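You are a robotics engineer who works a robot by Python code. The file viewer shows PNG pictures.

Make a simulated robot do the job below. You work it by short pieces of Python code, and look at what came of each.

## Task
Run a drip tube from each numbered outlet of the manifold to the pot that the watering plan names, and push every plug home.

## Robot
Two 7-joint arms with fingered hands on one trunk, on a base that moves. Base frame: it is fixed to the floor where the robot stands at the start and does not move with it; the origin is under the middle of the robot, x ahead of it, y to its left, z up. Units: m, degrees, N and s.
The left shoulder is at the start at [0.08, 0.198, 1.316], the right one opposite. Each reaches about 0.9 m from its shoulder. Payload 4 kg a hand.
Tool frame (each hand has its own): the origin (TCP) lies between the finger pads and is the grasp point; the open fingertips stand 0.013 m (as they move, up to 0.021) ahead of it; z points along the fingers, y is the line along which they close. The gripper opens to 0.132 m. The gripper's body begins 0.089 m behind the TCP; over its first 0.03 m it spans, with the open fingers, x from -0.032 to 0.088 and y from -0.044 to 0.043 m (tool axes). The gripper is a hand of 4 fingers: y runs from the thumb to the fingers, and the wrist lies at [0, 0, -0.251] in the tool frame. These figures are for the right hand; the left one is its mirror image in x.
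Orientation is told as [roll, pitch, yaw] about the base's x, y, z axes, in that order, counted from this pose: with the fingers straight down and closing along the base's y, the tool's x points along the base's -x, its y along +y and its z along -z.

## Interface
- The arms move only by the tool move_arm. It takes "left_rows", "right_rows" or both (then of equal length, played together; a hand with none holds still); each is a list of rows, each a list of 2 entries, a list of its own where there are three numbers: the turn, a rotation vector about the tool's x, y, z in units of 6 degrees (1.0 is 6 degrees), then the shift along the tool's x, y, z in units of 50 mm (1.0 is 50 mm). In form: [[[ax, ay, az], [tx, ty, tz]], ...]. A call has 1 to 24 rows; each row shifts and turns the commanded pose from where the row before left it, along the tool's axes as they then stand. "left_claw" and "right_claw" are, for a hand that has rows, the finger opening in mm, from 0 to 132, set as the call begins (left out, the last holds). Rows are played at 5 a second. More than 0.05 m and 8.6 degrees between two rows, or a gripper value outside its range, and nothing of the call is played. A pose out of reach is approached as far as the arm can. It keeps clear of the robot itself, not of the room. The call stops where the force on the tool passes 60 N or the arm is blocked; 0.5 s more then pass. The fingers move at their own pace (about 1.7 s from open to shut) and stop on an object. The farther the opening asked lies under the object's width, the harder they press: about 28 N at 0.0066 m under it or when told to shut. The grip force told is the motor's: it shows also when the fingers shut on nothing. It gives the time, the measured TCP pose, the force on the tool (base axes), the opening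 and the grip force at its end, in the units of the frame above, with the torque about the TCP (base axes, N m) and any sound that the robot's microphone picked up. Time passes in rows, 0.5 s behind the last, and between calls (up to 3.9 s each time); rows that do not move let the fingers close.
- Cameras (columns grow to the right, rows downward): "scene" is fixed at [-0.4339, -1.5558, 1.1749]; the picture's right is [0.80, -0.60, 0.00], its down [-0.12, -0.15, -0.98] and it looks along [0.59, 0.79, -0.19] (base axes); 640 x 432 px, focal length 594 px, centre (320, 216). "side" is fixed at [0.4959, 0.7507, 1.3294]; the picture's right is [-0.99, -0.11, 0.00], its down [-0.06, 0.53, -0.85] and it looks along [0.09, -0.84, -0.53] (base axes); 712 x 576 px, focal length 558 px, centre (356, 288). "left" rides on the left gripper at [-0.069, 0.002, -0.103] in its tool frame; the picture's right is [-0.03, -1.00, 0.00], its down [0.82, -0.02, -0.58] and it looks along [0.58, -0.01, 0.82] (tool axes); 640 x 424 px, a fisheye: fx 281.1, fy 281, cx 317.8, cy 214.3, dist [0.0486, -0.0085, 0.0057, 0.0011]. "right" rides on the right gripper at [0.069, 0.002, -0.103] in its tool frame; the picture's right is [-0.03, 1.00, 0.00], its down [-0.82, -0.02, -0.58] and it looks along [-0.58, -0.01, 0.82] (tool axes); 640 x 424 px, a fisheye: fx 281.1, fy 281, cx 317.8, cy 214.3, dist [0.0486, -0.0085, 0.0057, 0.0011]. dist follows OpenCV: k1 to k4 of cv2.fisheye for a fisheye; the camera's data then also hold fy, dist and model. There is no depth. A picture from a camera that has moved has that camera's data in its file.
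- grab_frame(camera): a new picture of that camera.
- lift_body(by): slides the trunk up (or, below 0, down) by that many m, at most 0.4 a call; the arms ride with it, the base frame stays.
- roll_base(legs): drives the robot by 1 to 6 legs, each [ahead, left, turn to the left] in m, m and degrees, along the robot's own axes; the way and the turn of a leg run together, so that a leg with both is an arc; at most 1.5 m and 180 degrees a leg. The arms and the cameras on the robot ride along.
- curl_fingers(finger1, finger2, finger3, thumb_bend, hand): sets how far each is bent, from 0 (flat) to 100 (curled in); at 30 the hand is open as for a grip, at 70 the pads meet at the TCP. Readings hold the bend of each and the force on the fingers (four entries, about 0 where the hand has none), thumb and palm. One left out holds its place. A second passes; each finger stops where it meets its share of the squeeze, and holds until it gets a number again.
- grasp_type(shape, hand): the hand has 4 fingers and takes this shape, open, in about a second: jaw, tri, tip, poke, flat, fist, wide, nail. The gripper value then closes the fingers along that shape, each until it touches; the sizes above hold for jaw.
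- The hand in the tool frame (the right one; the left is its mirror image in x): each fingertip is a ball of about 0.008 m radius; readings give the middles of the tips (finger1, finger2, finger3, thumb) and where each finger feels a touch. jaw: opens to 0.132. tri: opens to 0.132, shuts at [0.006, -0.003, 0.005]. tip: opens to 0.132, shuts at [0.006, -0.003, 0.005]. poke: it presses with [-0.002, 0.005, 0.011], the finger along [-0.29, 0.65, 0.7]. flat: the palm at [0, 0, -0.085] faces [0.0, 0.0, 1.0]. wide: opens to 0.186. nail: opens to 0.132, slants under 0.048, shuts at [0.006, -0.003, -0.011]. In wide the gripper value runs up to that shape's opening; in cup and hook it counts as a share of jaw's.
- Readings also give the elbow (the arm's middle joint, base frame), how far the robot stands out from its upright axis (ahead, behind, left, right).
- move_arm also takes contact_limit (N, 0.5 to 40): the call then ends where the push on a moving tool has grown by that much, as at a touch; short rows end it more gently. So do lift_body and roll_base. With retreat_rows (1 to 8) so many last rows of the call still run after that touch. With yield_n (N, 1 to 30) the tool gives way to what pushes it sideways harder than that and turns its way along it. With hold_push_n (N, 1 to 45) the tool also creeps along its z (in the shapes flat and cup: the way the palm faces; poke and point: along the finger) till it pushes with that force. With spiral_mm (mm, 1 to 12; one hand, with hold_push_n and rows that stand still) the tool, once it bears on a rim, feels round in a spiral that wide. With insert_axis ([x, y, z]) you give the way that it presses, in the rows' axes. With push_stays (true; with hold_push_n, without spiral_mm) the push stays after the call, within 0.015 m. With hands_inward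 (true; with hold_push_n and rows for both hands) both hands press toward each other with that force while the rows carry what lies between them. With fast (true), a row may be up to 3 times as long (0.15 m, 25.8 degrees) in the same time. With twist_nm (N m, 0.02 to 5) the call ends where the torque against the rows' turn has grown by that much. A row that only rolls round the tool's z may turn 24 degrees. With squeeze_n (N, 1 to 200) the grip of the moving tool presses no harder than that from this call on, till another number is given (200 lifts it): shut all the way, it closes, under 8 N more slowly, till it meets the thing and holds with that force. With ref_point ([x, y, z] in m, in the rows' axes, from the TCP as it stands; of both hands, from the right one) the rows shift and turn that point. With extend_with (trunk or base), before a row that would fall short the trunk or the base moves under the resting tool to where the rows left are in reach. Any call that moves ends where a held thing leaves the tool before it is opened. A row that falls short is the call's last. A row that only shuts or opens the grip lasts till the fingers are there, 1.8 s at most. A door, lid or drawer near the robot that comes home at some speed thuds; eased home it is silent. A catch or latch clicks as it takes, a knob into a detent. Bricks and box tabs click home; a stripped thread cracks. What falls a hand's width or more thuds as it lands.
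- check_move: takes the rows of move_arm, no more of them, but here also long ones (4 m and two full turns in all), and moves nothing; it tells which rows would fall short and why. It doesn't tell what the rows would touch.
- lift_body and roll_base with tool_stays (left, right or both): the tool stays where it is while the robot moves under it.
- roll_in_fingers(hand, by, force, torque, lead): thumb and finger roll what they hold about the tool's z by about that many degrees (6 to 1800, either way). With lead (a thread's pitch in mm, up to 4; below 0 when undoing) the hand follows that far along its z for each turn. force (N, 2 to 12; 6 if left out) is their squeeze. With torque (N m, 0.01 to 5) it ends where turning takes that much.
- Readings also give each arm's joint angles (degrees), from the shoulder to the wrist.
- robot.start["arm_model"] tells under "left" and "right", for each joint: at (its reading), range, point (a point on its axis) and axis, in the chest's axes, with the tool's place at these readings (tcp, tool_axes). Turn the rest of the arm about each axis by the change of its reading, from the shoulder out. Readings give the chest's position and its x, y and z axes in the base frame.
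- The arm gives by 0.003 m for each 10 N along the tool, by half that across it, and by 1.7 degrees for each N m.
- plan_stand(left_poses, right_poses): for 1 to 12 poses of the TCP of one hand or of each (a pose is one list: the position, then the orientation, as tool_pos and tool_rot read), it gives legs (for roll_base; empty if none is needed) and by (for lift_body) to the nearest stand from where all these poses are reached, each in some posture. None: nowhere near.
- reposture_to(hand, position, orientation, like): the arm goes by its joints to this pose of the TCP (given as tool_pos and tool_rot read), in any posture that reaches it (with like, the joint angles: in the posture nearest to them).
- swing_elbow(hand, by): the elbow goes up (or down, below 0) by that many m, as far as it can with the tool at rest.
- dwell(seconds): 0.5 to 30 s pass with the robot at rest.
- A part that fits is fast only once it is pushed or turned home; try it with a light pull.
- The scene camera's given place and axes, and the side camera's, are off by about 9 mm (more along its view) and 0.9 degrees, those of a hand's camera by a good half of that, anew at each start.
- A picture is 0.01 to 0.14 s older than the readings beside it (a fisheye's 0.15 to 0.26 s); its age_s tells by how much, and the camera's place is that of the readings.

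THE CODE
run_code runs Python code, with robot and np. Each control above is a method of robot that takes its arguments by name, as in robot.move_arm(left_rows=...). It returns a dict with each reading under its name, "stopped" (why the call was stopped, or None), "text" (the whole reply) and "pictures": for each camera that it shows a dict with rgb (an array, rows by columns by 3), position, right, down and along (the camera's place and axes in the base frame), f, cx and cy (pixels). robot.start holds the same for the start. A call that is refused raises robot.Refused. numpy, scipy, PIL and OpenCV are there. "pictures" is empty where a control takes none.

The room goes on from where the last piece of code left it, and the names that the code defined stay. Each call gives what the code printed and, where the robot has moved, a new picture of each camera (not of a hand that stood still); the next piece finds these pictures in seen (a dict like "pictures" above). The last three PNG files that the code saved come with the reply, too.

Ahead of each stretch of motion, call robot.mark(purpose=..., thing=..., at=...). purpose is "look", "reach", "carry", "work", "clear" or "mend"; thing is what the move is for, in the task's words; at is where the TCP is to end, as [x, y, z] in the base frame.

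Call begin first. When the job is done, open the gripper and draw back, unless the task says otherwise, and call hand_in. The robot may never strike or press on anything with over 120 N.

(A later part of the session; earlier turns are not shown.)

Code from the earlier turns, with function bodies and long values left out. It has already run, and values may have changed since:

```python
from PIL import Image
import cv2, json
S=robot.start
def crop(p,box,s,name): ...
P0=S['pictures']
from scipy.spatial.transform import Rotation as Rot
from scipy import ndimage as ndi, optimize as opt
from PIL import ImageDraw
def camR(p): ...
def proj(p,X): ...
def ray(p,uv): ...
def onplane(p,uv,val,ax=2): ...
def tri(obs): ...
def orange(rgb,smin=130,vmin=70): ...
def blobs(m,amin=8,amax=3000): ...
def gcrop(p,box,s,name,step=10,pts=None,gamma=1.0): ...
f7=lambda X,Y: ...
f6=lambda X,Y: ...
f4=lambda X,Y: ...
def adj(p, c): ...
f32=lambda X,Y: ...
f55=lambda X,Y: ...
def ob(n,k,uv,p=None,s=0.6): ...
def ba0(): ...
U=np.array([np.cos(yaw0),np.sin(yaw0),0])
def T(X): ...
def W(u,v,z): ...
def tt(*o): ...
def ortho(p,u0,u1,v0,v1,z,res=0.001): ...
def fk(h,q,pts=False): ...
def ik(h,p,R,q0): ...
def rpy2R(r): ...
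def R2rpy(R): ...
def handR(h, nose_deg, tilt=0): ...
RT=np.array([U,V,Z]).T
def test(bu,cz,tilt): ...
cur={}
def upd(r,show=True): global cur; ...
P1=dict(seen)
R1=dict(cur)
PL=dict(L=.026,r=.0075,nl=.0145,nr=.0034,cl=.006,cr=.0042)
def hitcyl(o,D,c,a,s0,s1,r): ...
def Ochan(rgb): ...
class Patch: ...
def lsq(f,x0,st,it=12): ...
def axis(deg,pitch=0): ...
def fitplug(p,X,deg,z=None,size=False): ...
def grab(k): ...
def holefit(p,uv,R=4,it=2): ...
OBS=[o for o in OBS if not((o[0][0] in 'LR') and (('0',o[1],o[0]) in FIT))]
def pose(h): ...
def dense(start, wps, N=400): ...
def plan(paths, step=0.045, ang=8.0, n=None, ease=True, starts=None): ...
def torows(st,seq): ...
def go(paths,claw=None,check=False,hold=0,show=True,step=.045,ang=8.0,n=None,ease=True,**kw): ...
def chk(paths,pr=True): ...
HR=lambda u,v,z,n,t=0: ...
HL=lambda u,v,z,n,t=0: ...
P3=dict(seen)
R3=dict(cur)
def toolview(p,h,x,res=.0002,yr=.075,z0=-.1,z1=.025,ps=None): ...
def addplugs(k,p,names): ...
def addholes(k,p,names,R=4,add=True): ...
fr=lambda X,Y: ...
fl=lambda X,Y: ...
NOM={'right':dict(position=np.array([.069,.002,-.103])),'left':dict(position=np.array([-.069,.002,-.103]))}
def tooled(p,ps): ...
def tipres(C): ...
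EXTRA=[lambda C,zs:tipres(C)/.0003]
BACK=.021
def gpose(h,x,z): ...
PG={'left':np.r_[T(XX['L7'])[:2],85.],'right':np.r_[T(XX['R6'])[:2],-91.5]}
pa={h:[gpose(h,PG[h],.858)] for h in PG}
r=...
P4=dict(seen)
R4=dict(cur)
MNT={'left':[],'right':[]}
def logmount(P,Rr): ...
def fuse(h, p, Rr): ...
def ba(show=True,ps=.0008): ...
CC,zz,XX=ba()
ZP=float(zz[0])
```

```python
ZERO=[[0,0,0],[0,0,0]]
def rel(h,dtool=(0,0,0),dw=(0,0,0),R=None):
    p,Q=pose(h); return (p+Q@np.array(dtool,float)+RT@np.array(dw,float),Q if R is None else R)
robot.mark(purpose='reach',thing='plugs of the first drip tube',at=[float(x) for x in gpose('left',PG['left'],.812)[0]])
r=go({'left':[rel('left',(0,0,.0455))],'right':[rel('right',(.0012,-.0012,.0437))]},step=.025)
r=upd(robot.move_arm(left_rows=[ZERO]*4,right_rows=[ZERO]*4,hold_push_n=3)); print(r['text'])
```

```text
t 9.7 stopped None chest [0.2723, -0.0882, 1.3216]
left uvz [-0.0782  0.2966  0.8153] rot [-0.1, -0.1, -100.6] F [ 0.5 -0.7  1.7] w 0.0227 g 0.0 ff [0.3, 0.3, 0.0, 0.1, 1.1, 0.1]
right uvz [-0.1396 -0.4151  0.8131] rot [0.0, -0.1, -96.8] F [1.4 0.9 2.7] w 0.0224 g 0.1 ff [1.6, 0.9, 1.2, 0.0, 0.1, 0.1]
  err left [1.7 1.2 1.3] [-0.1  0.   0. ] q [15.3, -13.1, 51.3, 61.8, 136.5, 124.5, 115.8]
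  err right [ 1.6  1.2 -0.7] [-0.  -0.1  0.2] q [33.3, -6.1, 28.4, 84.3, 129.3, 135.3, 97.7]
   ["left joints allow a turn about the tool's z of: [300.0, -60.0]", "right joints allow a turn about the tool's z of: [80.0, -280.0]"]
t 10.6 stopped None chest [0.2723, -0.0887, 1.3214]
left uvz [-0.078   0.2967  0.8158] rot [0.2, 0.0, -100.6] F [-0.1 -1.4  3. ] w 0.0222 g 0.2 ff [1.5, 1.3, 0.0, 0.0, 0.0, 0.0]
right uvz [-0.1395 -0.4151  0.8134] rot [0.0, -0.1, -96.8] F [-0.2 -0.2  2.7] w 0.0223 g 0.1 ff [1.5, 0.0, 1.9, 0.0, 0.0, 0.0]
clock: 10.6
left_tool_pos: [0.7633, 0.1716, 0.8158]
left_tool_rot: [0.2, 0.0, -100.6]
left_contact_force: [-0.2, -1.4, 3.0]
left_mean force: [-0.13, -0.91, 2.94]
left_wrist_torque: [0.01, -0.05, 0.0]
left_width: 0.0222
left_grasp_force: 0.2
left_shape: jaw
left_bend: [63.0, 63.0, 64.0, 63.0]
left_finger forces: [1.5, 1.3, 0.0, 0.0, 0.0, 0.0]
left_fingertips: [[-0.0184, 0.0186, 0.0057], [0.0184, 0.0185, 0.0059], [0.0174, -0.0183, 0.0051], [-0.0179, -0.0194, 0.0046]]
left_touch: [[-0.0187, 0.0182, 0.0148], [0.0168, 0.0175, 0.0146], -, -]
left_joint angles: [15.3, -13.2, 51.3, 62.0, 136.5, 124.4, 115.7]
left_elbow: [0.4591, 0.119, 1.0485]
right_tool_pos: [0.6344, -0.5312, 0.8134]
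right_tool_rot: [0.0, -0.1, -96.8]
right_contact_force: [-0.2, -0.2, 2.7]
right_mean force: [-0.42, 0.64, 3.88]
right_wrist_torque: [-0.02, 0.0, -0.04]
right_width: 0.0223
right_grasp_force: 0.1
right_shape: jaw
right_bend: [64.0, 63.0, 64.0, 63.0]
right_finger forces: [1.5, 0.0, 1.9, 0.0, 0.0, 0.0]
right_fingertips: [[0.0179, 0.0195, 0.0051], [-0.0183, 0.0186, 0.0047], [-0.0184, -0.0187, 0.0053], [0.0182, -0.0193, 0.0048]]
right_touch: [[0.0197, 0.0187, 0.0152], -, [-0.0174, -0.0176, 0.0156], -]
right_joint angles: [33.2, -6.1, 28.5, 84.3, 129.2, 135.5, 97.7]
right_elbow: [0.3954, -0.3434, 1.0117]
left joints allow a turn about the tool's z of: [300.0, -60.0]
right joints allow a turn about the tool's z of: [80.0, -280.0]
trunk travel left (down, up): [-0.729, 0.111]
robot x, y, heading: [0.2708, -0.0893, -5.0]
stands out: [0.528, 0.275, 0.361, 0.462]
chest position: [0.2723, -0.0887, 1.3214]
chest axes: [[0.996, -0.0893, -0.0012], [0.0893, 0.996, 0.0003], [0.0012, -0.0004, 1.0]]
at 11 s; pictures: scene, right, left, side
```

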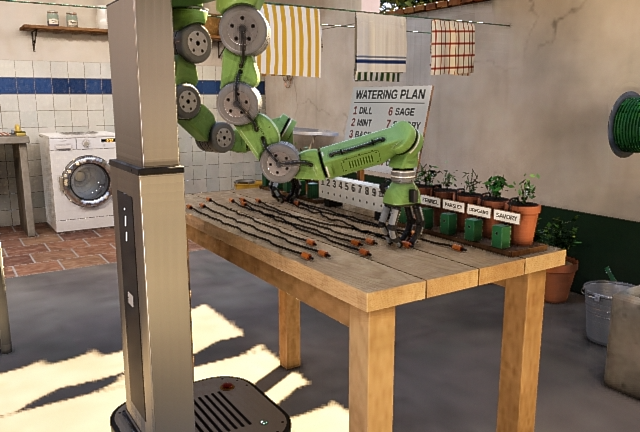

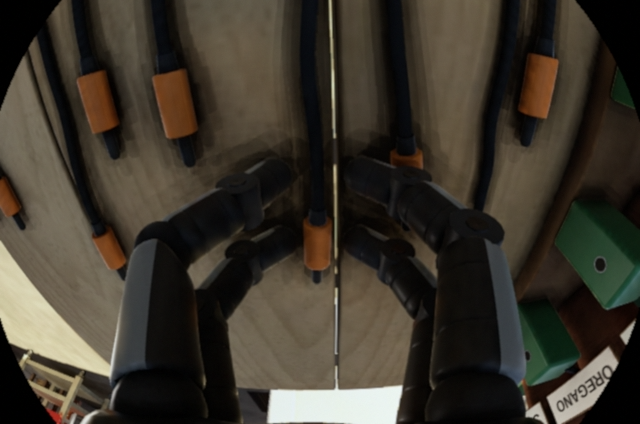

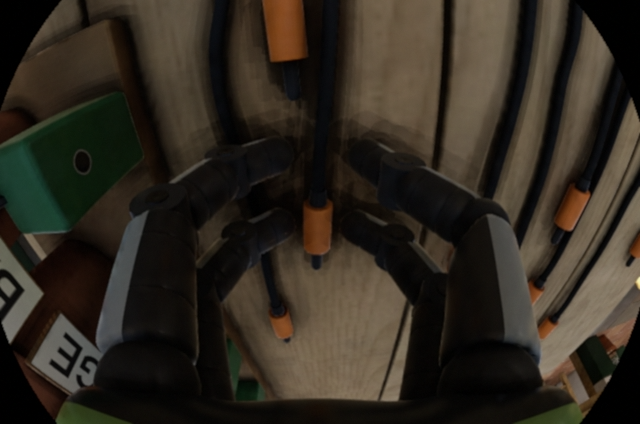

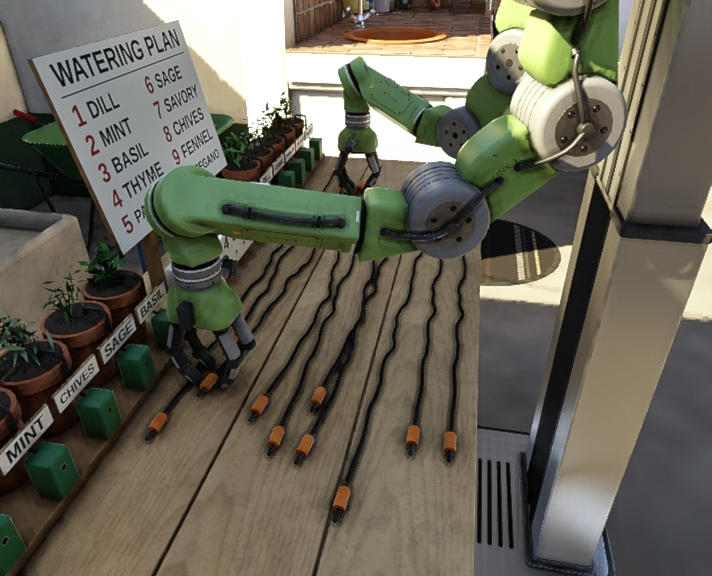

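```python
P5={h:fuse(h,dict(seen[h]),cur) for h in('left','right')}
def CT(h,p=None):
    q=adj(NOM[h],CC[h]); 
    if p is not None: q['rgb']=p['rgb']
    return q
def fitheld(h,p,x0=None,free=(0,1,2,3,4),pri=None):
    # plug in the tool frame: forward, y, z, yaw, pitch (nose up > 0)
    s=1 if h=='left' else -1; A=CT(h,p); x0=np.array(x0 if x0 is not None else [.021,0,.008,0,0],float)
    def ca(x):
        y,t=np.radians(x[3:5]); return np.array([s*x[0],x[1],x[2]]),np.array([s*np.cos(y)*np.cos(t),np.sin(y)*np.cos(t),-np.sin(t)])
    pa=Patch(A,ca(x0)[0],.022); fr_=list(free); st=np.array([.0003,.0002,.0003,1.5,2.5])
    def f(v):
        x=x0.copy(); x[fr_]=v; r=(pa.render(*ca(x))-pa.O).ravel()
        return np.r_[r,(x-x0)/np.array(pri)] if pri is not None else r
    v,r=lsq(f,x0[fr_],st[fr_],20); x=x0.copy(); x[fr_]=v
    return x,float(r@r/pa.O.sum()),ca(x)
def plugpts(c,a):
    e=np.cross(a,[0,0,1.]); e/=np.linalg.norm(e); g=np.cross(a,e); th=np.linspace(0,2*np.pi,24)[:,None]; ring=np.cos(th)*e+np.sin(th)*g; h=PL['L']/2
    return [c+a*s+ring*r for s,r in((-h,PL['r']),(h,PL['r']),(h+PL['nl']-.002,PL['nr']),(h+PL['nl'],PL['nr']-.0012),(-h-PL['cl'],PL['cr']))]
def overlay(A,box,s,rings,gamma=.55,pts=None):
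    im=gcrop(A,box,s,None,10,pts,gamma); d=ImageDraw.Draw(im)
    for R in rings:
        q=(proj(A,R)-np.array(box[:2])+.5)*s; d.line([tuple(v) for v in q],fill=(0,255,0))
    return im
def side_by(ims,name):
    Wd=sum(i.width for i in ims); o=Image.new('RGB',(Wd,max(i.height for i in ims))); x=0
    for i in ims: o.paste(i,(x,0)); x+=i.width
    o.save(name)
for h in P5: print('open',h,fitheld(h,P5[h],free=(0,1,2,3))[:2])
robot.mark(purpose='reach',thing='plugs of the first drip tube',at=[float(x) for x in cur['left_tool_pos']])
r=upd(robot.move_arm(left_rows=[ZERO],right_rows=[ZERO],left_claw=0,right_claw=0))
print(cur['left_fingertips'],cur['right_fingertips'],cur.get('left_touch'),cur.get('right_touch'))
P6={h:fuse(h,grab(h),cur) for h in('left','right')}
ims=[]
for h in P6:
    x,e,ca=fitheld(h,P6[h],free=(0,1,2,3)); print('shut',h,x,e); ims.append(overlay(CT(h,P6[h]),(270,130,370,300),6,plugpts(*ca)))
side_by(ims,'a.png')
```

```text
open left (array([0.0207, 0.0007, 0.0086, 0.5636, 0.    ]), 0.02723501113844716)
open right (array([ 0.022 , -0.0008,  0.0091, -1.4943,  0.    ]), 0.025359436124060428)
t 12.1 stopped None chest [0.2725, -0.0885, 1.3214]
left uvz [-0.0775  0.2967  0.8157] rot [0.2, 0.0, -100.5] F [-0.9  0.8  5.1] w 0.0004 g 28.7 ff [1.2, 20.7, 21.4, 0.0, 1.3, 0.0]
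right uvz [-0.1409 -0.4146  0.8151] rot [0.1, 0.0, -96.8] F [1.3 0.1 4.3] w 0.0008 g 27.7 ff [3.5, 19.0, 18.9, 0.0, 0.2, 0.0]
[[-0.0178, 0.008, 0.0065], [0.0179, 0.0087, 0.0046], [0.0183, -0.0122, 0.0049], [-0.0181, -0.0081, 0.0064]] [[0.018, 0.0085, 0.0061], [-0.017, 0.0128, 0.0046], [-0.0181, -0.01, 0.0047], [0.0179, -0.0092, 0.006]] [[-0.0183, 0.0058, 0.0147], [0.0176, 0.0046, 0.0063], [0.0192, -0.0077, 0.0057], [-0.018, -0.0106, 0.0141]] [[0.0183, 0.0066, 0.0155], [-0.0191, 0.0083, 0.0062], [-0.0186, -0.005, 0.0059], None]
shut left [ 0.0208 -0.0008  0.0109 -1.1482  0.    ] 0.08788768956088779
shut right [0.0207 0.0014 0.0084 1.0876 0.    ] 0.07547353590642256
at 12 s; pictures: scene, right, left, side, a.png
```

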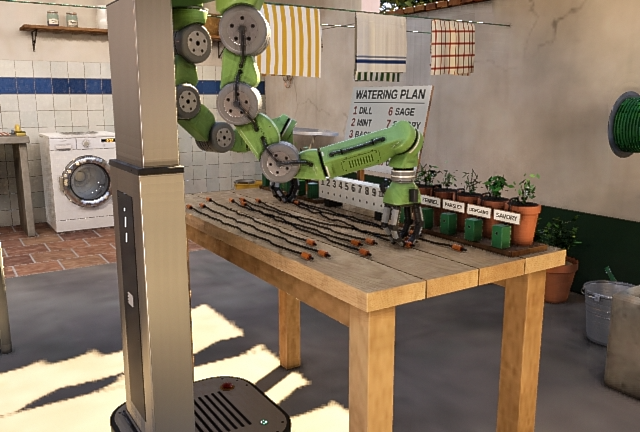

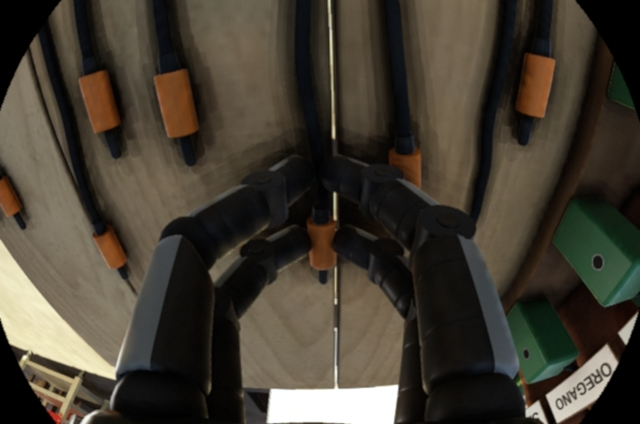

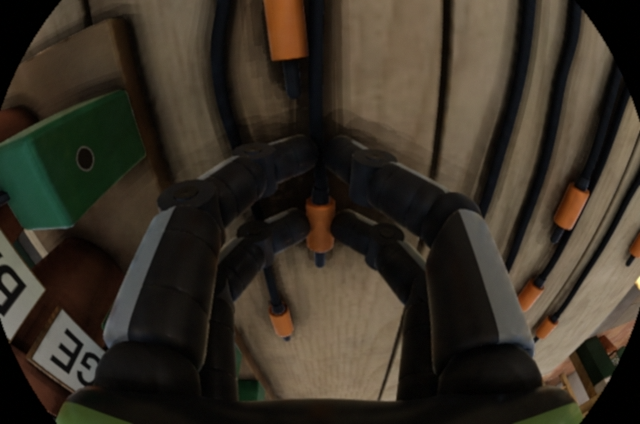

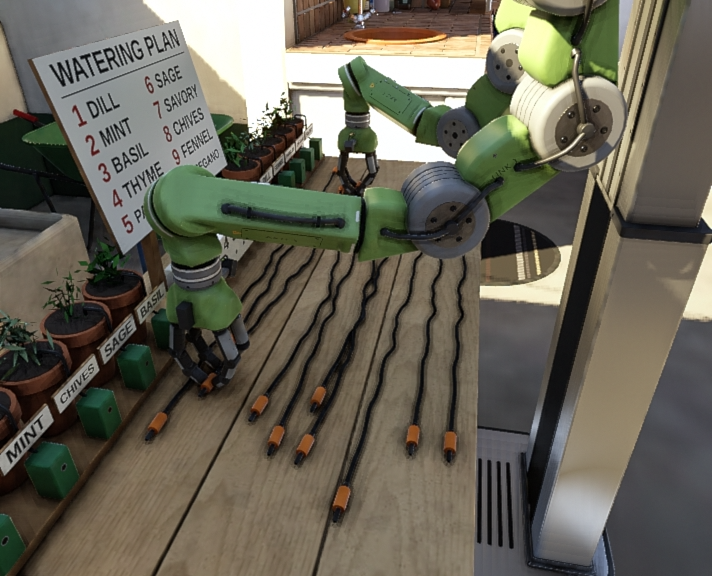

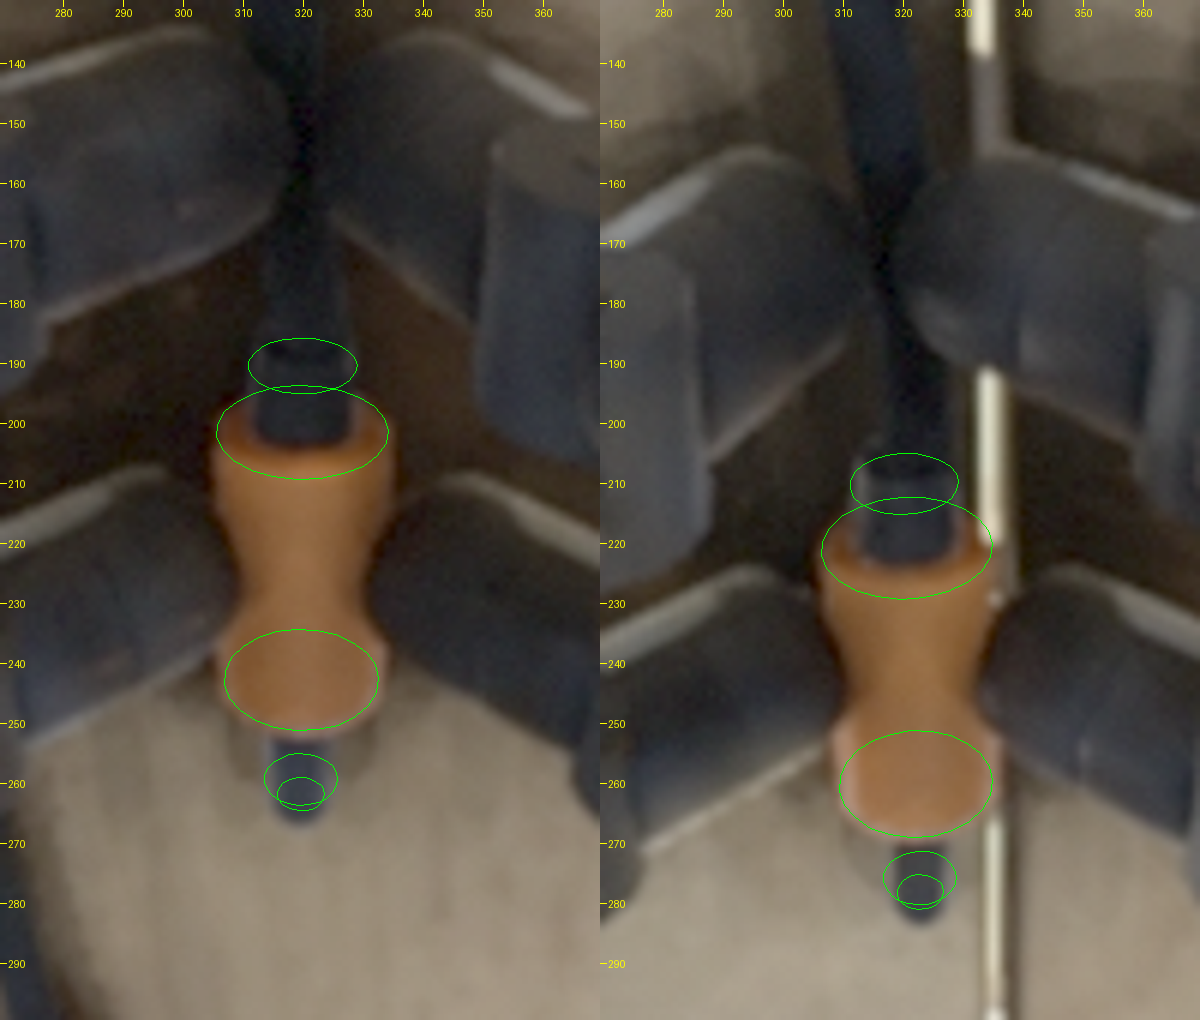

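```python
robot.mark(purpose='carry',thing='first drip tube, to outlet 1 and DILL',at=[float(x) for x in W(-.125,.26,.90)])
pa={'left':[rel('left',dw=(-.002,-.004,.03)),HL(-.12,.265,.90,75)],'right':[rel('right',dw=(0,.004,.03)),HR(-.15,-.385,.90,-80)]}
r=go(pa,step=.035)
print(cur['left_fingertips'],cur['right_fingertips'],cur.get('left_touch'),cur.get('right_touch'))
P7={h:fuse(h,grab(h),cur) for h in('left','right')}
ims=[]
for h in P7:
    x,e,ca=fitheld(h,P7[h],free=(0,1,2,3,4)); print('lift',h,x,e); ims.append(overlay(CT(h,P7[h]),(270,130,370,300),6,plugpts(*ca)))
side_by(ims,'a.png')
```

```text
t 13.4 stopped None chest [0.2723, -0.0885, 1.3331]
left uvz [-0.1184  0.2634  0.898 ] rot [-0.3, 0.3, -110.8] F [0.2 0.3 0.3] w 0.0002 g 28.0 ff [0.0, 23.3, 24.0, 0.1, 0.1, 0.0]
right uvz [-0.1472 -0.3826  0.8987] rot [-0.4, 0.0, -85.7] F [-0.3 -0.4 -1.3] w 0.0008 g 27.7 ff [0.1, 24.2, 23.1, 0.0, 0.0, 0.0]
  err left [ 1.6 -1.6 -2. ] [ 0.4  0.2 -0.3] q [11.7, -27.7, 66.5, 71.8, 123.0, 143.5, 95.8]
  err right [ 2.8  2.4 -1.3] [-0.   0.4 -0.2] q [29.7, -17.4, 49.6, 83.6, 112.0, 156.8, 73.1]
   ["left joints allow a turn about the tool's z of: [110.0, -90.0]", "right joints allow a turn about the tool's z of: [100.0, -260.0]"]
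[[-0.0178, 0.008, 0.0065], [0.0179, 0.0087, 0.0046], [0.0183, -0.0122, 0.0049], [-0.0181, -0.0081, 0.0064]] [[0.018, 0.0077, 0.0066], [-0.0184, 0.0122, 0.0046], [-0.0181, -0.01, 0.0047], [0.018, -0.0081, 0.0058]] [None, [0.0176, 0.0042, 0.0061], [0.0193, -0.0086, 0.0065], None] [None, [-0.0192, 0.0077, 0.0065], [-0.0177, -0.0054, 0.0065], None]
lift left [ 0.0251 -0.0015  0.0162 -0.2869  5.9247] 0.29342209736456987
lift right [0.0301 0.0011 0.0191 0.0986 9.2596] 0.14788374129247422
at 13 s; pictures: scene, right, left, side, a.png
```

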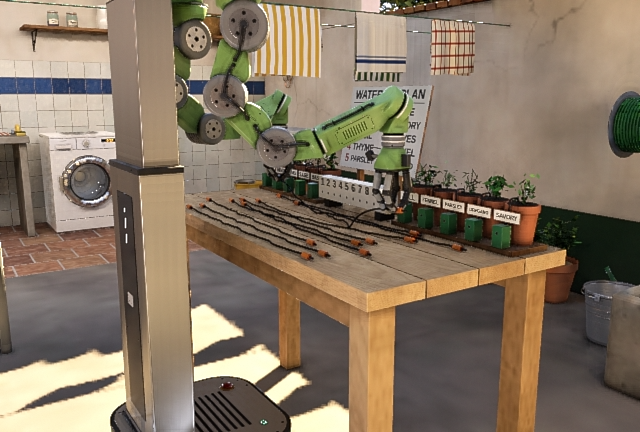

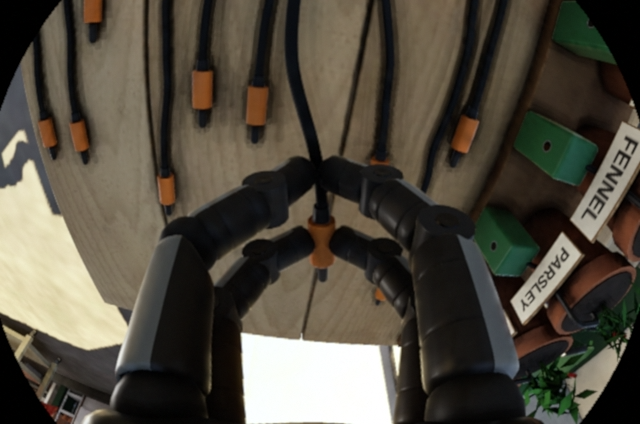

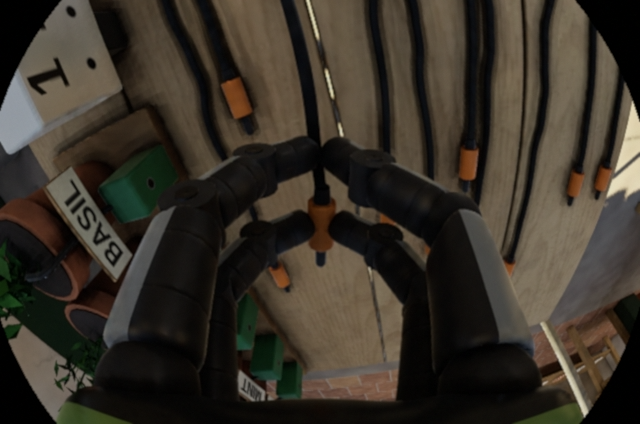

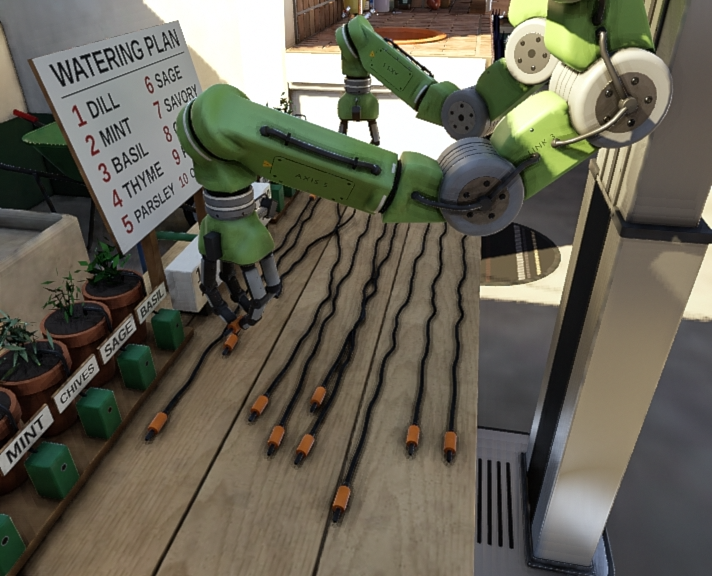

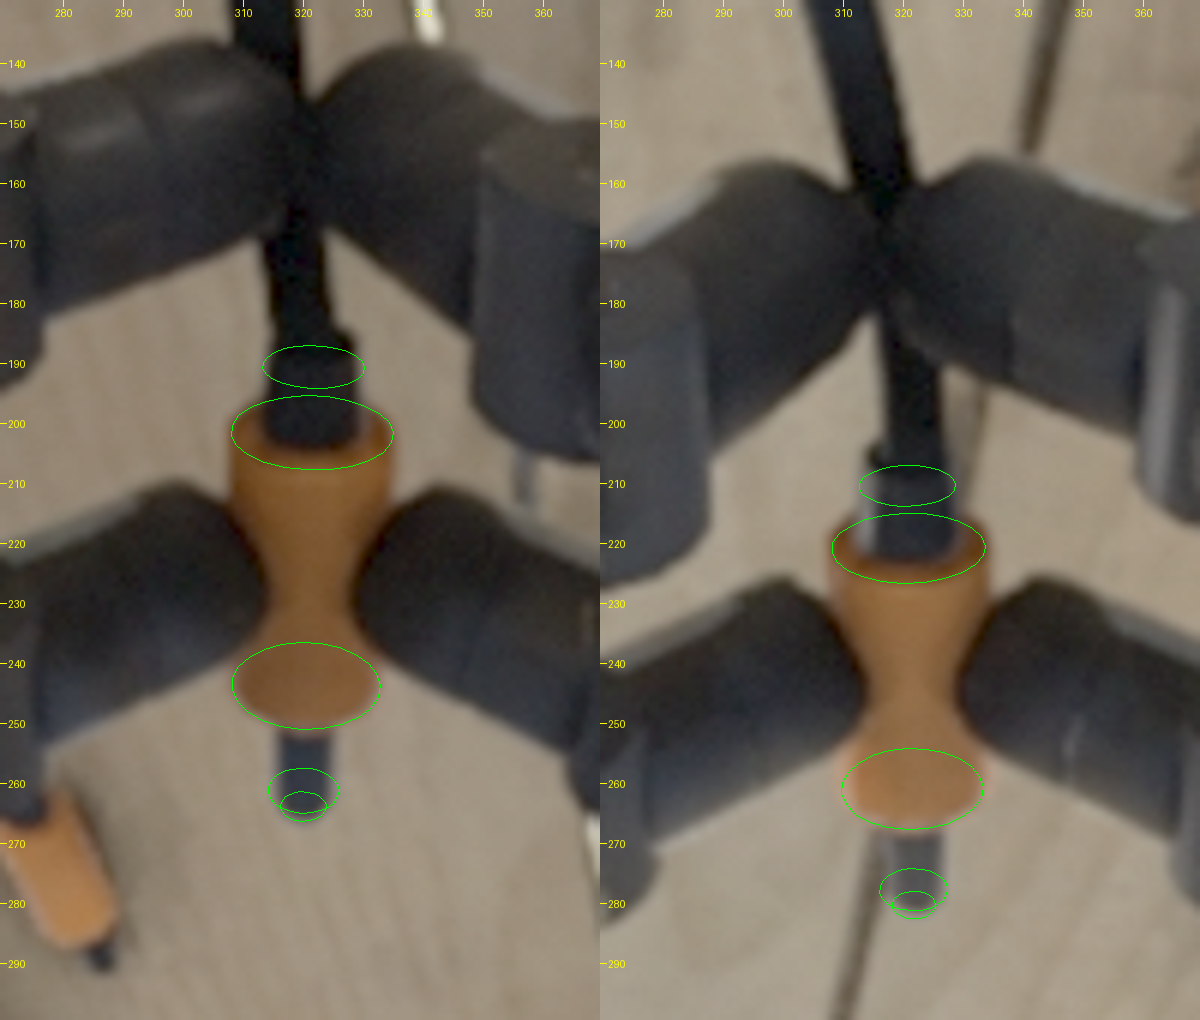

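```python
PL.update(nr=.0027,cr=.0037)
HELD={'left':np.array([.0208,-.001,.0087,0,0]),'right':np.array([.0215,.001,.0088,0,0])}
def tipT(h):
    s=1 if h=='left' else -1; x=HELD[h]; return np.array([s*(x[0]+PL['L']/2+PL['nl']),x[1],x[2]])
def ipose(h,n,gap):
    R=handR(h,0.2); return (XX[n]-gap*U-R@tipT(h),R)
pa={'left':[HL(-.155,.21,.925,45),HL(-.125,.17,.90,12),ipose('left','M1',.015)],'right':[HR(-.17,-.31,.925,-45),HR(-.125,-.26,.90,-12),ipose('right','DILL',.015)]}
r=go(pa,check=True,step=.035)
if 'fall short' not in r['text']:
    robot.mark(purpose='carry',thing='first drip tube, to outlet 1 and DILL',at=[float(x) for x in pa['left'][-1][0]])
    r=go(pa,step=.035)
    P8={h:fuse(h,grab(h),cur) for h in('left','right')}
    side_by([gcrop(P8[h],(270,190,370,340),6,None,gamma=.6,pts=proj(adj(P8[h],CC[h]),XX[n])) for h,n in(('left','M1'),('right','DILL'))],'a.png')
```

```text
12 rows: every row is in reach
left fingertips at the last pose, as now bent (base frame): [[0.741, 0.032, 0.849], [0.777, 0.028, 0.851], [0.778, 0.049, 0.851], [0.742, 0.048, 0.849]]
right fingertips at the last pose, as now bent (base frame): [[0.703, -0.365, 0.849], [0.74, -0.364, 0.85], [0.738, -0.386, 0.85], [0.702, -0.38, 0.849]]
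t 16.4 stopped None chest [0.2734, -0.0886, 1.3415]
left uvz [-0.0689  0.1642  0.8562] rot [-0.1, -0.2, 174.8] F [ 0.2  1.6 -1. ] w 0.0001 g 5.2 ff [0.1, 10.5, 11.3, 0.1, 0.1, 0.0]
right uvz [-0.0667 -0.2507  0.8527] rot [0.0, 0.5, -5.1] F [-0.1  0.3 -0.1] w 0.0001 g 5.4 ff [0.1, 13.1, 14.0, 0.0, 0.0, 0.0]
  err left [-1.6  1.7  0.6] [0.1 0.2 0.1] q [-4.0, -16.8, 57.9, 61.3, 133.9, 128.5, 47.8]
  err right [-0.3 -2.  -3.5] [0.  0.5 0.2] q [6.5, -10.8, 45.4, 70.8, 130.1, 134.0, 33.7]
   ["left joints allow a turn about the tool's z of: [230.0, -140.0]", "right joints allow a turn about the tool's z of: [150.0, -220.0]"]
at 16 s; pictures: scene, right, left, side, a.png
```

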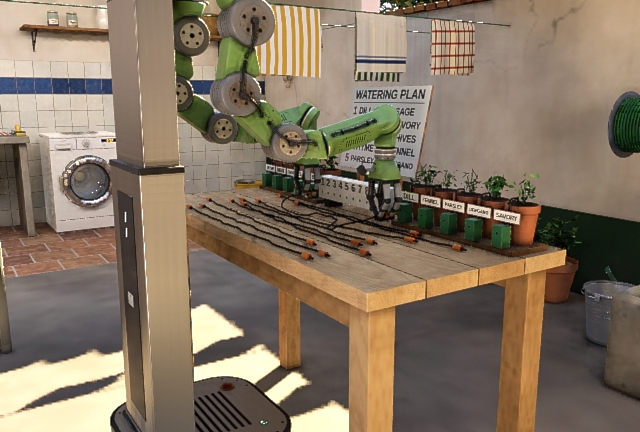

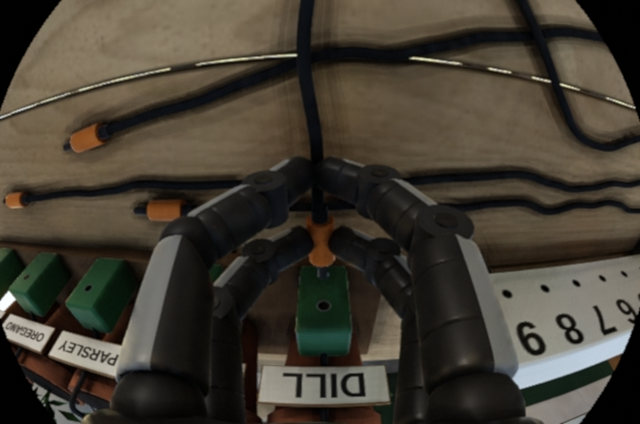

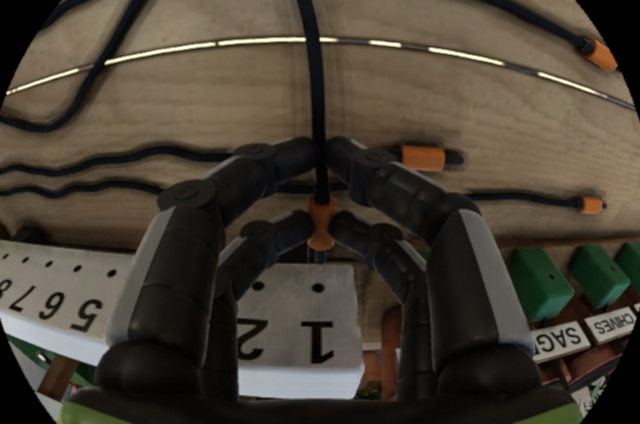

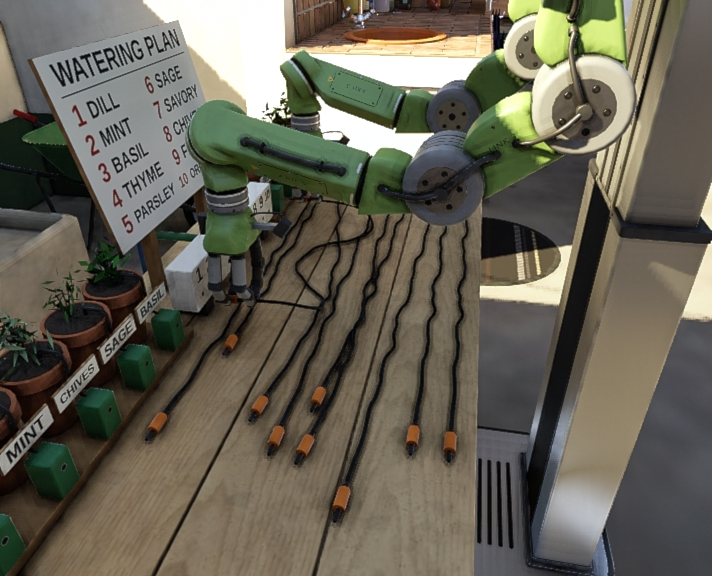

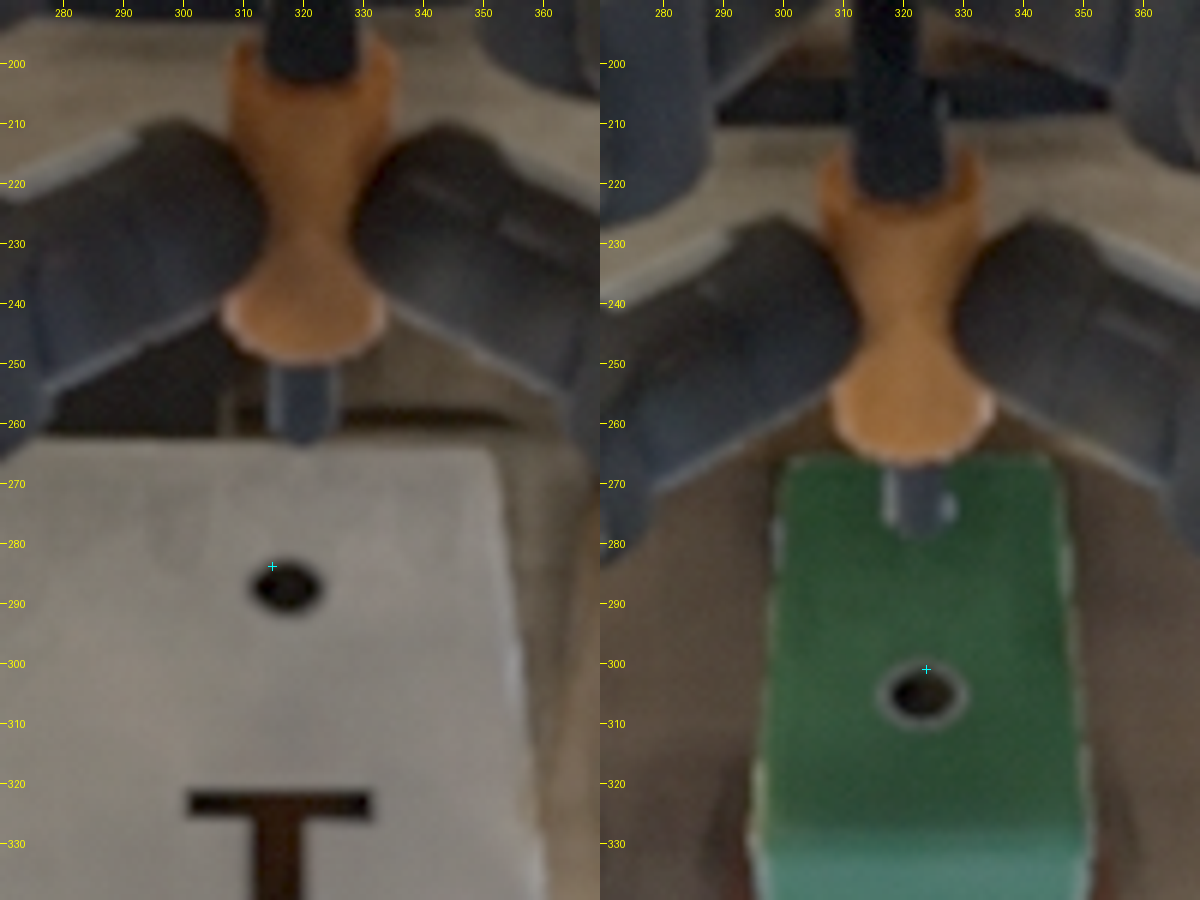

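```python
addholes('left',P8['left'],['M1','M2'],9); addholes('left',P8['left'],['M5','M6'],6); addholes('left',P8['left'],['M7','M8','SAGE','CHIVES'],4)
addholes('right',P8['right'],['DILL'],9); addholes('right',P8['right'],['M9','M8'],6); addholes('right',P8['right'],['M7','M6','M5','PARSLEY','OREGANO'],4)
side_by([gcrop(P8[h],(0,230,640,340),2.3,None,step=20,gamma=.6,pts=[o[3] for o in OBS if o[2] is P8[h]]).rotate(90,expand=True) for h in P8],'a.png')
gcrop(seen['side'],(195,270,275,320),14,'b.png',gamma=.55)
gcrop(seen['scene'],(365,195,425,230),16,'c.png',gamma=.55)
```

```text
left M1 [314.9 283.9] [2.4 3.7]
left M2 [255.9 282.2] [-1.4  0.8]
left M5 [111.9 270. ] [-0.6  2.8]
left M6 [ 77.9 265.5] [-1.   2.5]
left M7 [ 50.1 261.4] [-1.6  2.1]
left M8 [ 26.5 257.3] [-1.5  1.9]
left SAGE [549.  274.3] [1.5 2.3]
left CHIVES [610.8 266.5] [0.6 2. ]
right DILL [323.9 301. ] [-1.   4.4]
right M9 [506.1 289.3] [0.5 4.2]
right M8 [543.7 284.3] [0.8 3.8]
right M7 [575.  279.5] [0.9 3.4]
right M6 [601.1 274.7] [0.8 3.2]
right M5 [622.9 270.5] [0.7 3. ]
right PARSLEY [ 88.8 284.6] [-1.1  3.3]
right OREGANO [ 27.2 274.1] [-1.   2.7]
at 16 s; pictures: a.png, b.png, c.png
```

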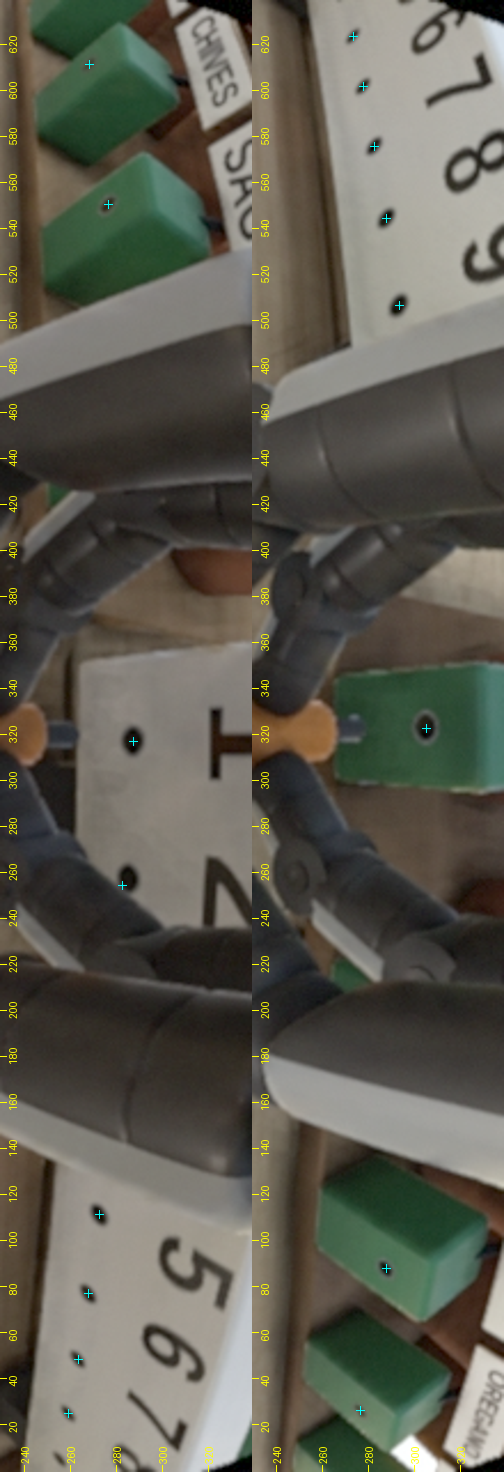

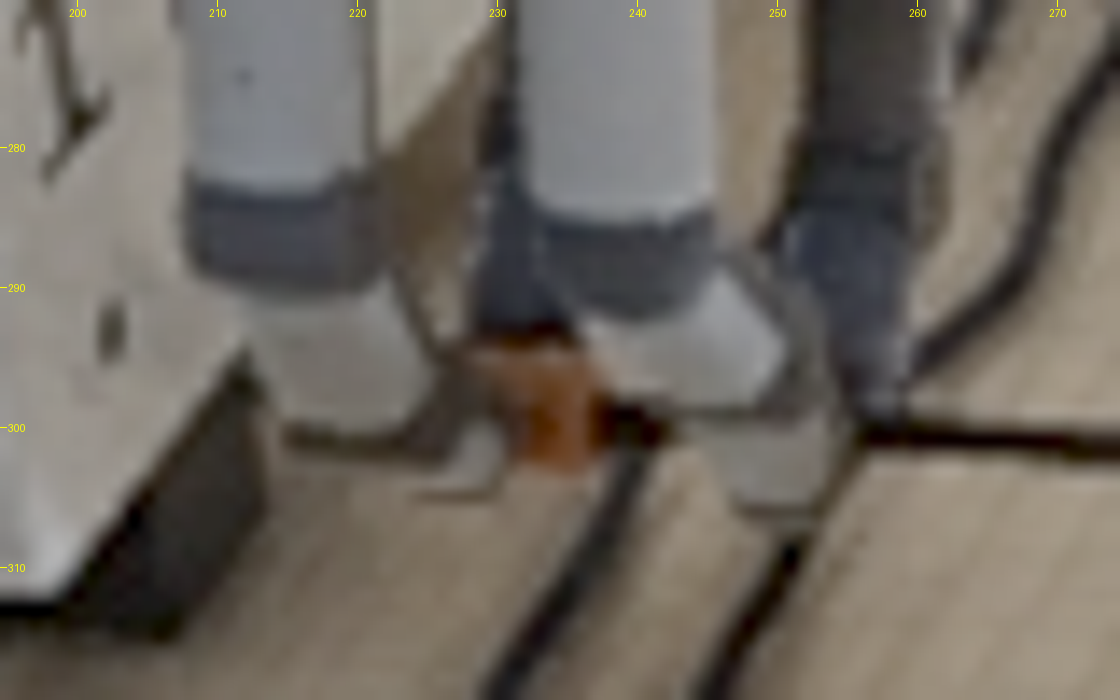

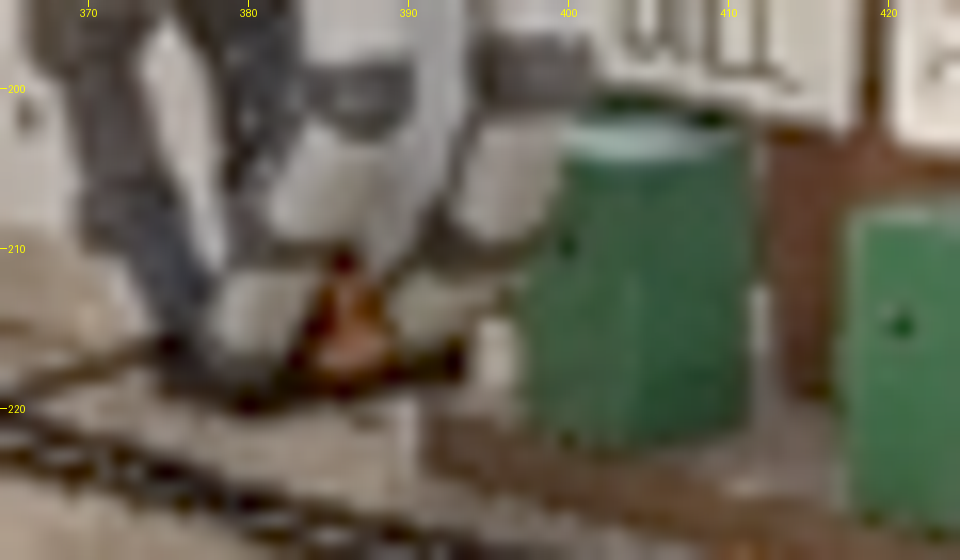

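```python
OBS=[o for o in OBS if not(o[2] is P8['left'] and o[0]=='M2')]
EXTRA.append(lambda C,zs:np.array([(zs[0]-.8064)/.001]))
CC,zz,XX=ba(); ZP=float(zz[0]); print(CC,zz)
for n in XX:
    if n[0] not in 'LR': print(n,T(XX[n]),end='; ')
print()
def heldca(h,x):
    s=1 if h=='left' else -1; y,t=np.radians(x[3:5]); return np.array([s*x[0],x[1],x[2]]),np.array([s*np.cos(y)*np.cos(t),np.sin(y)*np.cos(t),-np.sin(t)])
def ringv(A,c,a,s,r):
    e=np.cross(a,[0,0,1.]); e/=np.linalg.norm(e); g=np.cross(a,e); th=np.linspace(0,2*np.pi,180)[:,None]
    q=proj(A,c+a*s+r*(np.cos(th)*e+np.sin(th)*g)); return q[:,1].max()
def medges(h,x):
    A=CT(h); c,a=heldca(h,x); L=PL['L']/2
    return np.array([ringv(A,c,a,-L,PL['cr']),ringv(A,c,a,L,PL['r']),proj(A,c-a*L)[0,0],proj(A,c+a*L)[0,0],ringv(A,c,a,L+PL['nl'],.0016)])
def edges(h,p,x):
    m=medges(h,x); rgb=p['rgb'].astype(np.float32); O=(rgb[...,0]-rgb[...,2]).astype(np.float32); O2=Ochan(p['rgb']).astype(np.float32)
    def samp(I,us,vs): 
        gu,gv=np.meshgrid(us,vs); return cv2.remap(I,gu.astype(np.float32),gv.astype(np.float32),cv2.INTER_CUBIC)
    def half(pr,vs,sign,w=3.):
        g=np.gradient(ndi.gaussian_filter1d(pr,4))*sign; i=np.argmax(g); k=int(w*10); a=max(i-k,0); b=min(i+k,len(vs)-1)
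        gg=np.clip(g[a:b]-.4*g[i],0,None); return float((gg*vs[a:b]).sum()/gg.sum())
    ua,ub=m[2],m[3]
    for _ in range(2):
        vs=np.arange(m[0]-9,m[0]+9,.1); va=half(samp(O,ua+np.arange(-1,1.1,.5),vs).mean(1),vs,1)
        vs=np.arange(m[1]-9,m[1]+9,.1); vb=half(samp(O,ub+np.arange(-1,1.1,.5),vs).mean(1),vs,-1)
        def cen(u0,v0):
            us=np.arange(u0-20,u0+20,.1); pr=samp(O2,us,v0+np.arange(-1,1.1,.5)).mean(0); k=pr>.4*np.percentile(pr[120:280],80); l,_n=ndi.label(k); idx=np.nonzero(l==l[200])[0] if l[200] else np.nonzero(k)[0]
            return (us[idx[0]]+us[idx[-1]])/2
        ua=cen(ua,va+3); ub=cen(ub,vb-4.5)
    g=rgb.mean(2); vs=np.arange(vb+8,vb+21,.1); pr=samp(g,ub+(ub-ua)*.45+np.arange(-1,1.1,.5),vs).mean(1)
    vt=half(pr,vs,1)
    return np.array([va,vb,ua,ub,vt])
for h in('left','right'):
    print(h,'model',medges(h,HELD[h]))
    for nm,P in(('open',P5),('shut',P6),('lift',P7),('now',P8)): print(nm,edges(h,P[h],HELD[h]))
    print('open fit',fitheld(h,P5[h],free=(0,1,2,3))[0], 'table in tool z',P5[h]['tool'][0][2]-ZP)
```

```text
cost 38.32220248158738 451 [('side', 0.25), ('scene', 0.13), ('right', 0.18), ('left', 0.09), ('right', 0.1), ('left', 0.05), ('right', 0.1), ('left', 0.09), ('left', 0.06), ('right', 0.06), ('left', 0.06), ('right', 0.04)]
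[[-0.2 -0.  -0.1 -0.3  0.5 -1. ]
 [-0.7  0.3 -0.3 -0.7 -1.  -0.2]
 [-0.1 -0.6 -0.5  1.9 -0.1  0.5]
 [ 0.2 -0.1 -0.3  0.2  0.4  0.1]
 [ 0.4  0.5 -0.  -0.8 -0.6  0.4]
 [-0.2 -0.8 -0.2  0.7 -0.6  0.3]
 [-0.4  0.9 -0.3 -0.9 -0.5  0.5]
 [-0.   0.1 -0.6 -0.1  0.5 -1.4]
 [-0.5 -0.9  0.7  0.6  0.3 -0.5]
 [ 0.5 -1.9  0.7  0.7 -0.2 -0.3]]
{'scene': array([ 0.0074,  0.0068,  0.0045, -0.0037,  0.0201,  0.0057]), 'side': array([ 0.0015,  0.0018, -0.0007, -0.0011, -0.0056,  0.0089]), 'left': array([ 0.0008,  0.0024,  0.0046, -0.006 , -0.0068,  0.0014]), 'right': array([-0.    , -0.0039,  0.0019,  0.0052, -0.0045, -0.0106])} [0.8062 0.848  0.8483]
BASIL [-0.0052  0.2532  0.8484]; CHIVES [-0.005   0.4275  0.8483]; DILL [-0.0026 -0.2475  0.8483]; FENNEL [-0.0019 -0.3355  0.8483]; M1 [-0.004   0.1647  0.848 ]; M10 [-0.0025 -0.1592  0.848 ]; M2 [-0.0039  0.1284  0.848 ]; M3 [-0.0037  0.0922  0.848 ]; M4 [-0.0035  0.0564  0.848 ]; M5 [-0.0033  0.0207  0.848 ]; M6 [-0.0032 -0.0154  0.848 ]; M7 [-0.003  -0.0513  0.848 ]; M8 [-0.003  -0.0873  0.848 ]; M9 [-0.0028 -0.1233  0.848 ]; MINT [-0.0057  0.516   0.8483]; OREGANO [-0.0013 -0.5115  0.8483]; PARSLEY [-0.0017 -0.4234  0.8483]; SAGE [-0.0048  0.3399  0.8483]; SAVORY [-0.0011 -0.5991  0.8483]; THYME [-0.0058  0.6044  0.8483]; 
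left model [208.2951 254.3255 320.9611 319.6347 266.7131]
open [208.2582 254.1592 317.3611 316.2347 269.2043]
shut [205.3666 251.7818 319.7111 319.7347 267.0348]
lift [205.6603 251.4257 321.6611 320.7847 266.1442]
now [204.5043 249.8029 321.6611 320.3347 264.3209]
open fit [0.0217 0.0006 0.0096 0.5921 0.    ] table in tool z 0.008662664925462416
right model [225.9952 269.4697 320.3564 320.9991 280.5088]
open [226.0433 269.8675 317.2564 316.8491 283.2728]
shut [224.7109 269.3763 320.8064 321.7991 283.698 ]
lift [224.431  267.9521 321.2064 321.4991 281.4519]
now [224.143  266.3521 320.0564 320.9491 276.8154]
open fit [ 0.0226 -0.0008  0.0094 -1.5478  0.    ] table in tool z 0.007576828015843251
at 16 s; pictures: none, as the robot has not moved
```

```python
PL['nl']=.0165
def solveheld(h,p,x0,fix='x'):
    x0=np.array(x0,float); e=edges(h,p,x0); e=edges(h,p,x0); fr_=[1,2,3,4] if fix=='x' else [0,1,3]
    def f(v):
        x=x0.copy(); x[fr_]=v; return (medges(h,x)-e)[:4]
    s=opt.least_squares(f,x0[fr_],x_scale=np.array([.001,.001,.001,1,1])[fr_]); x=x0.copy(); x[fr_]=s.x
    return x,(medges(h,x)-e).round(2)
def heldtip(h,x):
    c,a=heldca(h,x); return c+a*(PL['L']/2+PL['nl']),a
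def pnp(h,p,obs,ps=.0015):
    # camera pose from socket holes; returns tool pose in the map frame
    names=list(obs); uv=np.array([obs[n] for n in names]); X=np.array([XX[n] for n in names])
    f=lambda e:np.r_[((proj(adj(p,CC[h]+e),X)-uv)/.2).ravel(),e[:3]/ps,e[3:]/np.radians(.08)]
    s=opt.least_squares(f,np.zeros(6),x_scale=.001,loss='soft_l1'); A=adj(p,CC[h]+s.x); C=CT(h)
    R=camR(A)@camR(C).T; return (A['position']-R@C['position'],R),(proj(A,X)-uv).round(2)
for h,n in(('left','M1'),('right','DILL')):
    for nm,P in(('shut',P6),('lift',P7),('now',P8)):
        x,e=solveheld(h,P[h],HELD[h]); print(h,nm,x,e,heldtip(h,x)[0])
    tp,res=pnp(h,P8[h],{o[0]:o[3] for o in OBS if o[2] is P8[h]}); print(res.ravel())
    print('hole in tool',tp[1].T@(XX[n]-tp[0]),'axis',tp[1].T@U, 'tool',T(tp[0]))
```

```text
left shut [ 0.0208 -0.0007  0.0107 -1.4001  1.2358] [ 0.   -0.    0.    0.    0.35] [ 0.0503 -0.0015  0.0101]
left lift [ 0.0208 -0.0015  0.0109 -0.5891  0.0395] [0.  0.  0.  0.  0.3] [ 0.0503 -0.0018  0.0108]
left now [ 0.0208 -0.0014  0.012  -0.0562 -0.5446] [ 0.   -0.    0.    0.    0.28] [ 0.0503 -0.0014  0.0123]
[-0.01 -0.12 -0.02 -0.   -0.02 -0.02  0.07  0.02 -0.01  0.11 -0.02 -0.01  0.05  0.06]
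hole in tool [ 0.0662 -0.0004  0.0071] axis [ 1.      0.0047 -0.004 ] tool [-0.0702  0.164   0.8554]
right shut [0.0215 0.0013 0.0091 0.4719 2.2477] [0.   0.   0.   0.   0.15] [-0.051   0.0016  0.0079]
right lift [ 0.0215  0.0013  0.0099 -0.3057  0.2721] [ 0.   -0.    0.   -0.    0.07] [-0.051   0.0012  0.0098]
right now [ 0.0215  0.0009  0.0108  0.2627 -1.9003] [0.   0.   0.   0.   2.12] [-0.051   0.001   0.0118]
[ 0.04 -0.01 -0.02 -0.02 -0.03 -0.08 -0.05  0.02  0.01  0.03  0.06  0.02 -0.01  0.03 -0.02 -0.  ]
hole in tool [-0.0658  0.0018  0.0021] axis [-0.9999 -0.0073 -0.0095] tool [-0.0683 -0.2498  0.851 ]
at 16 s; pictures: none, as the robot has not moved
```

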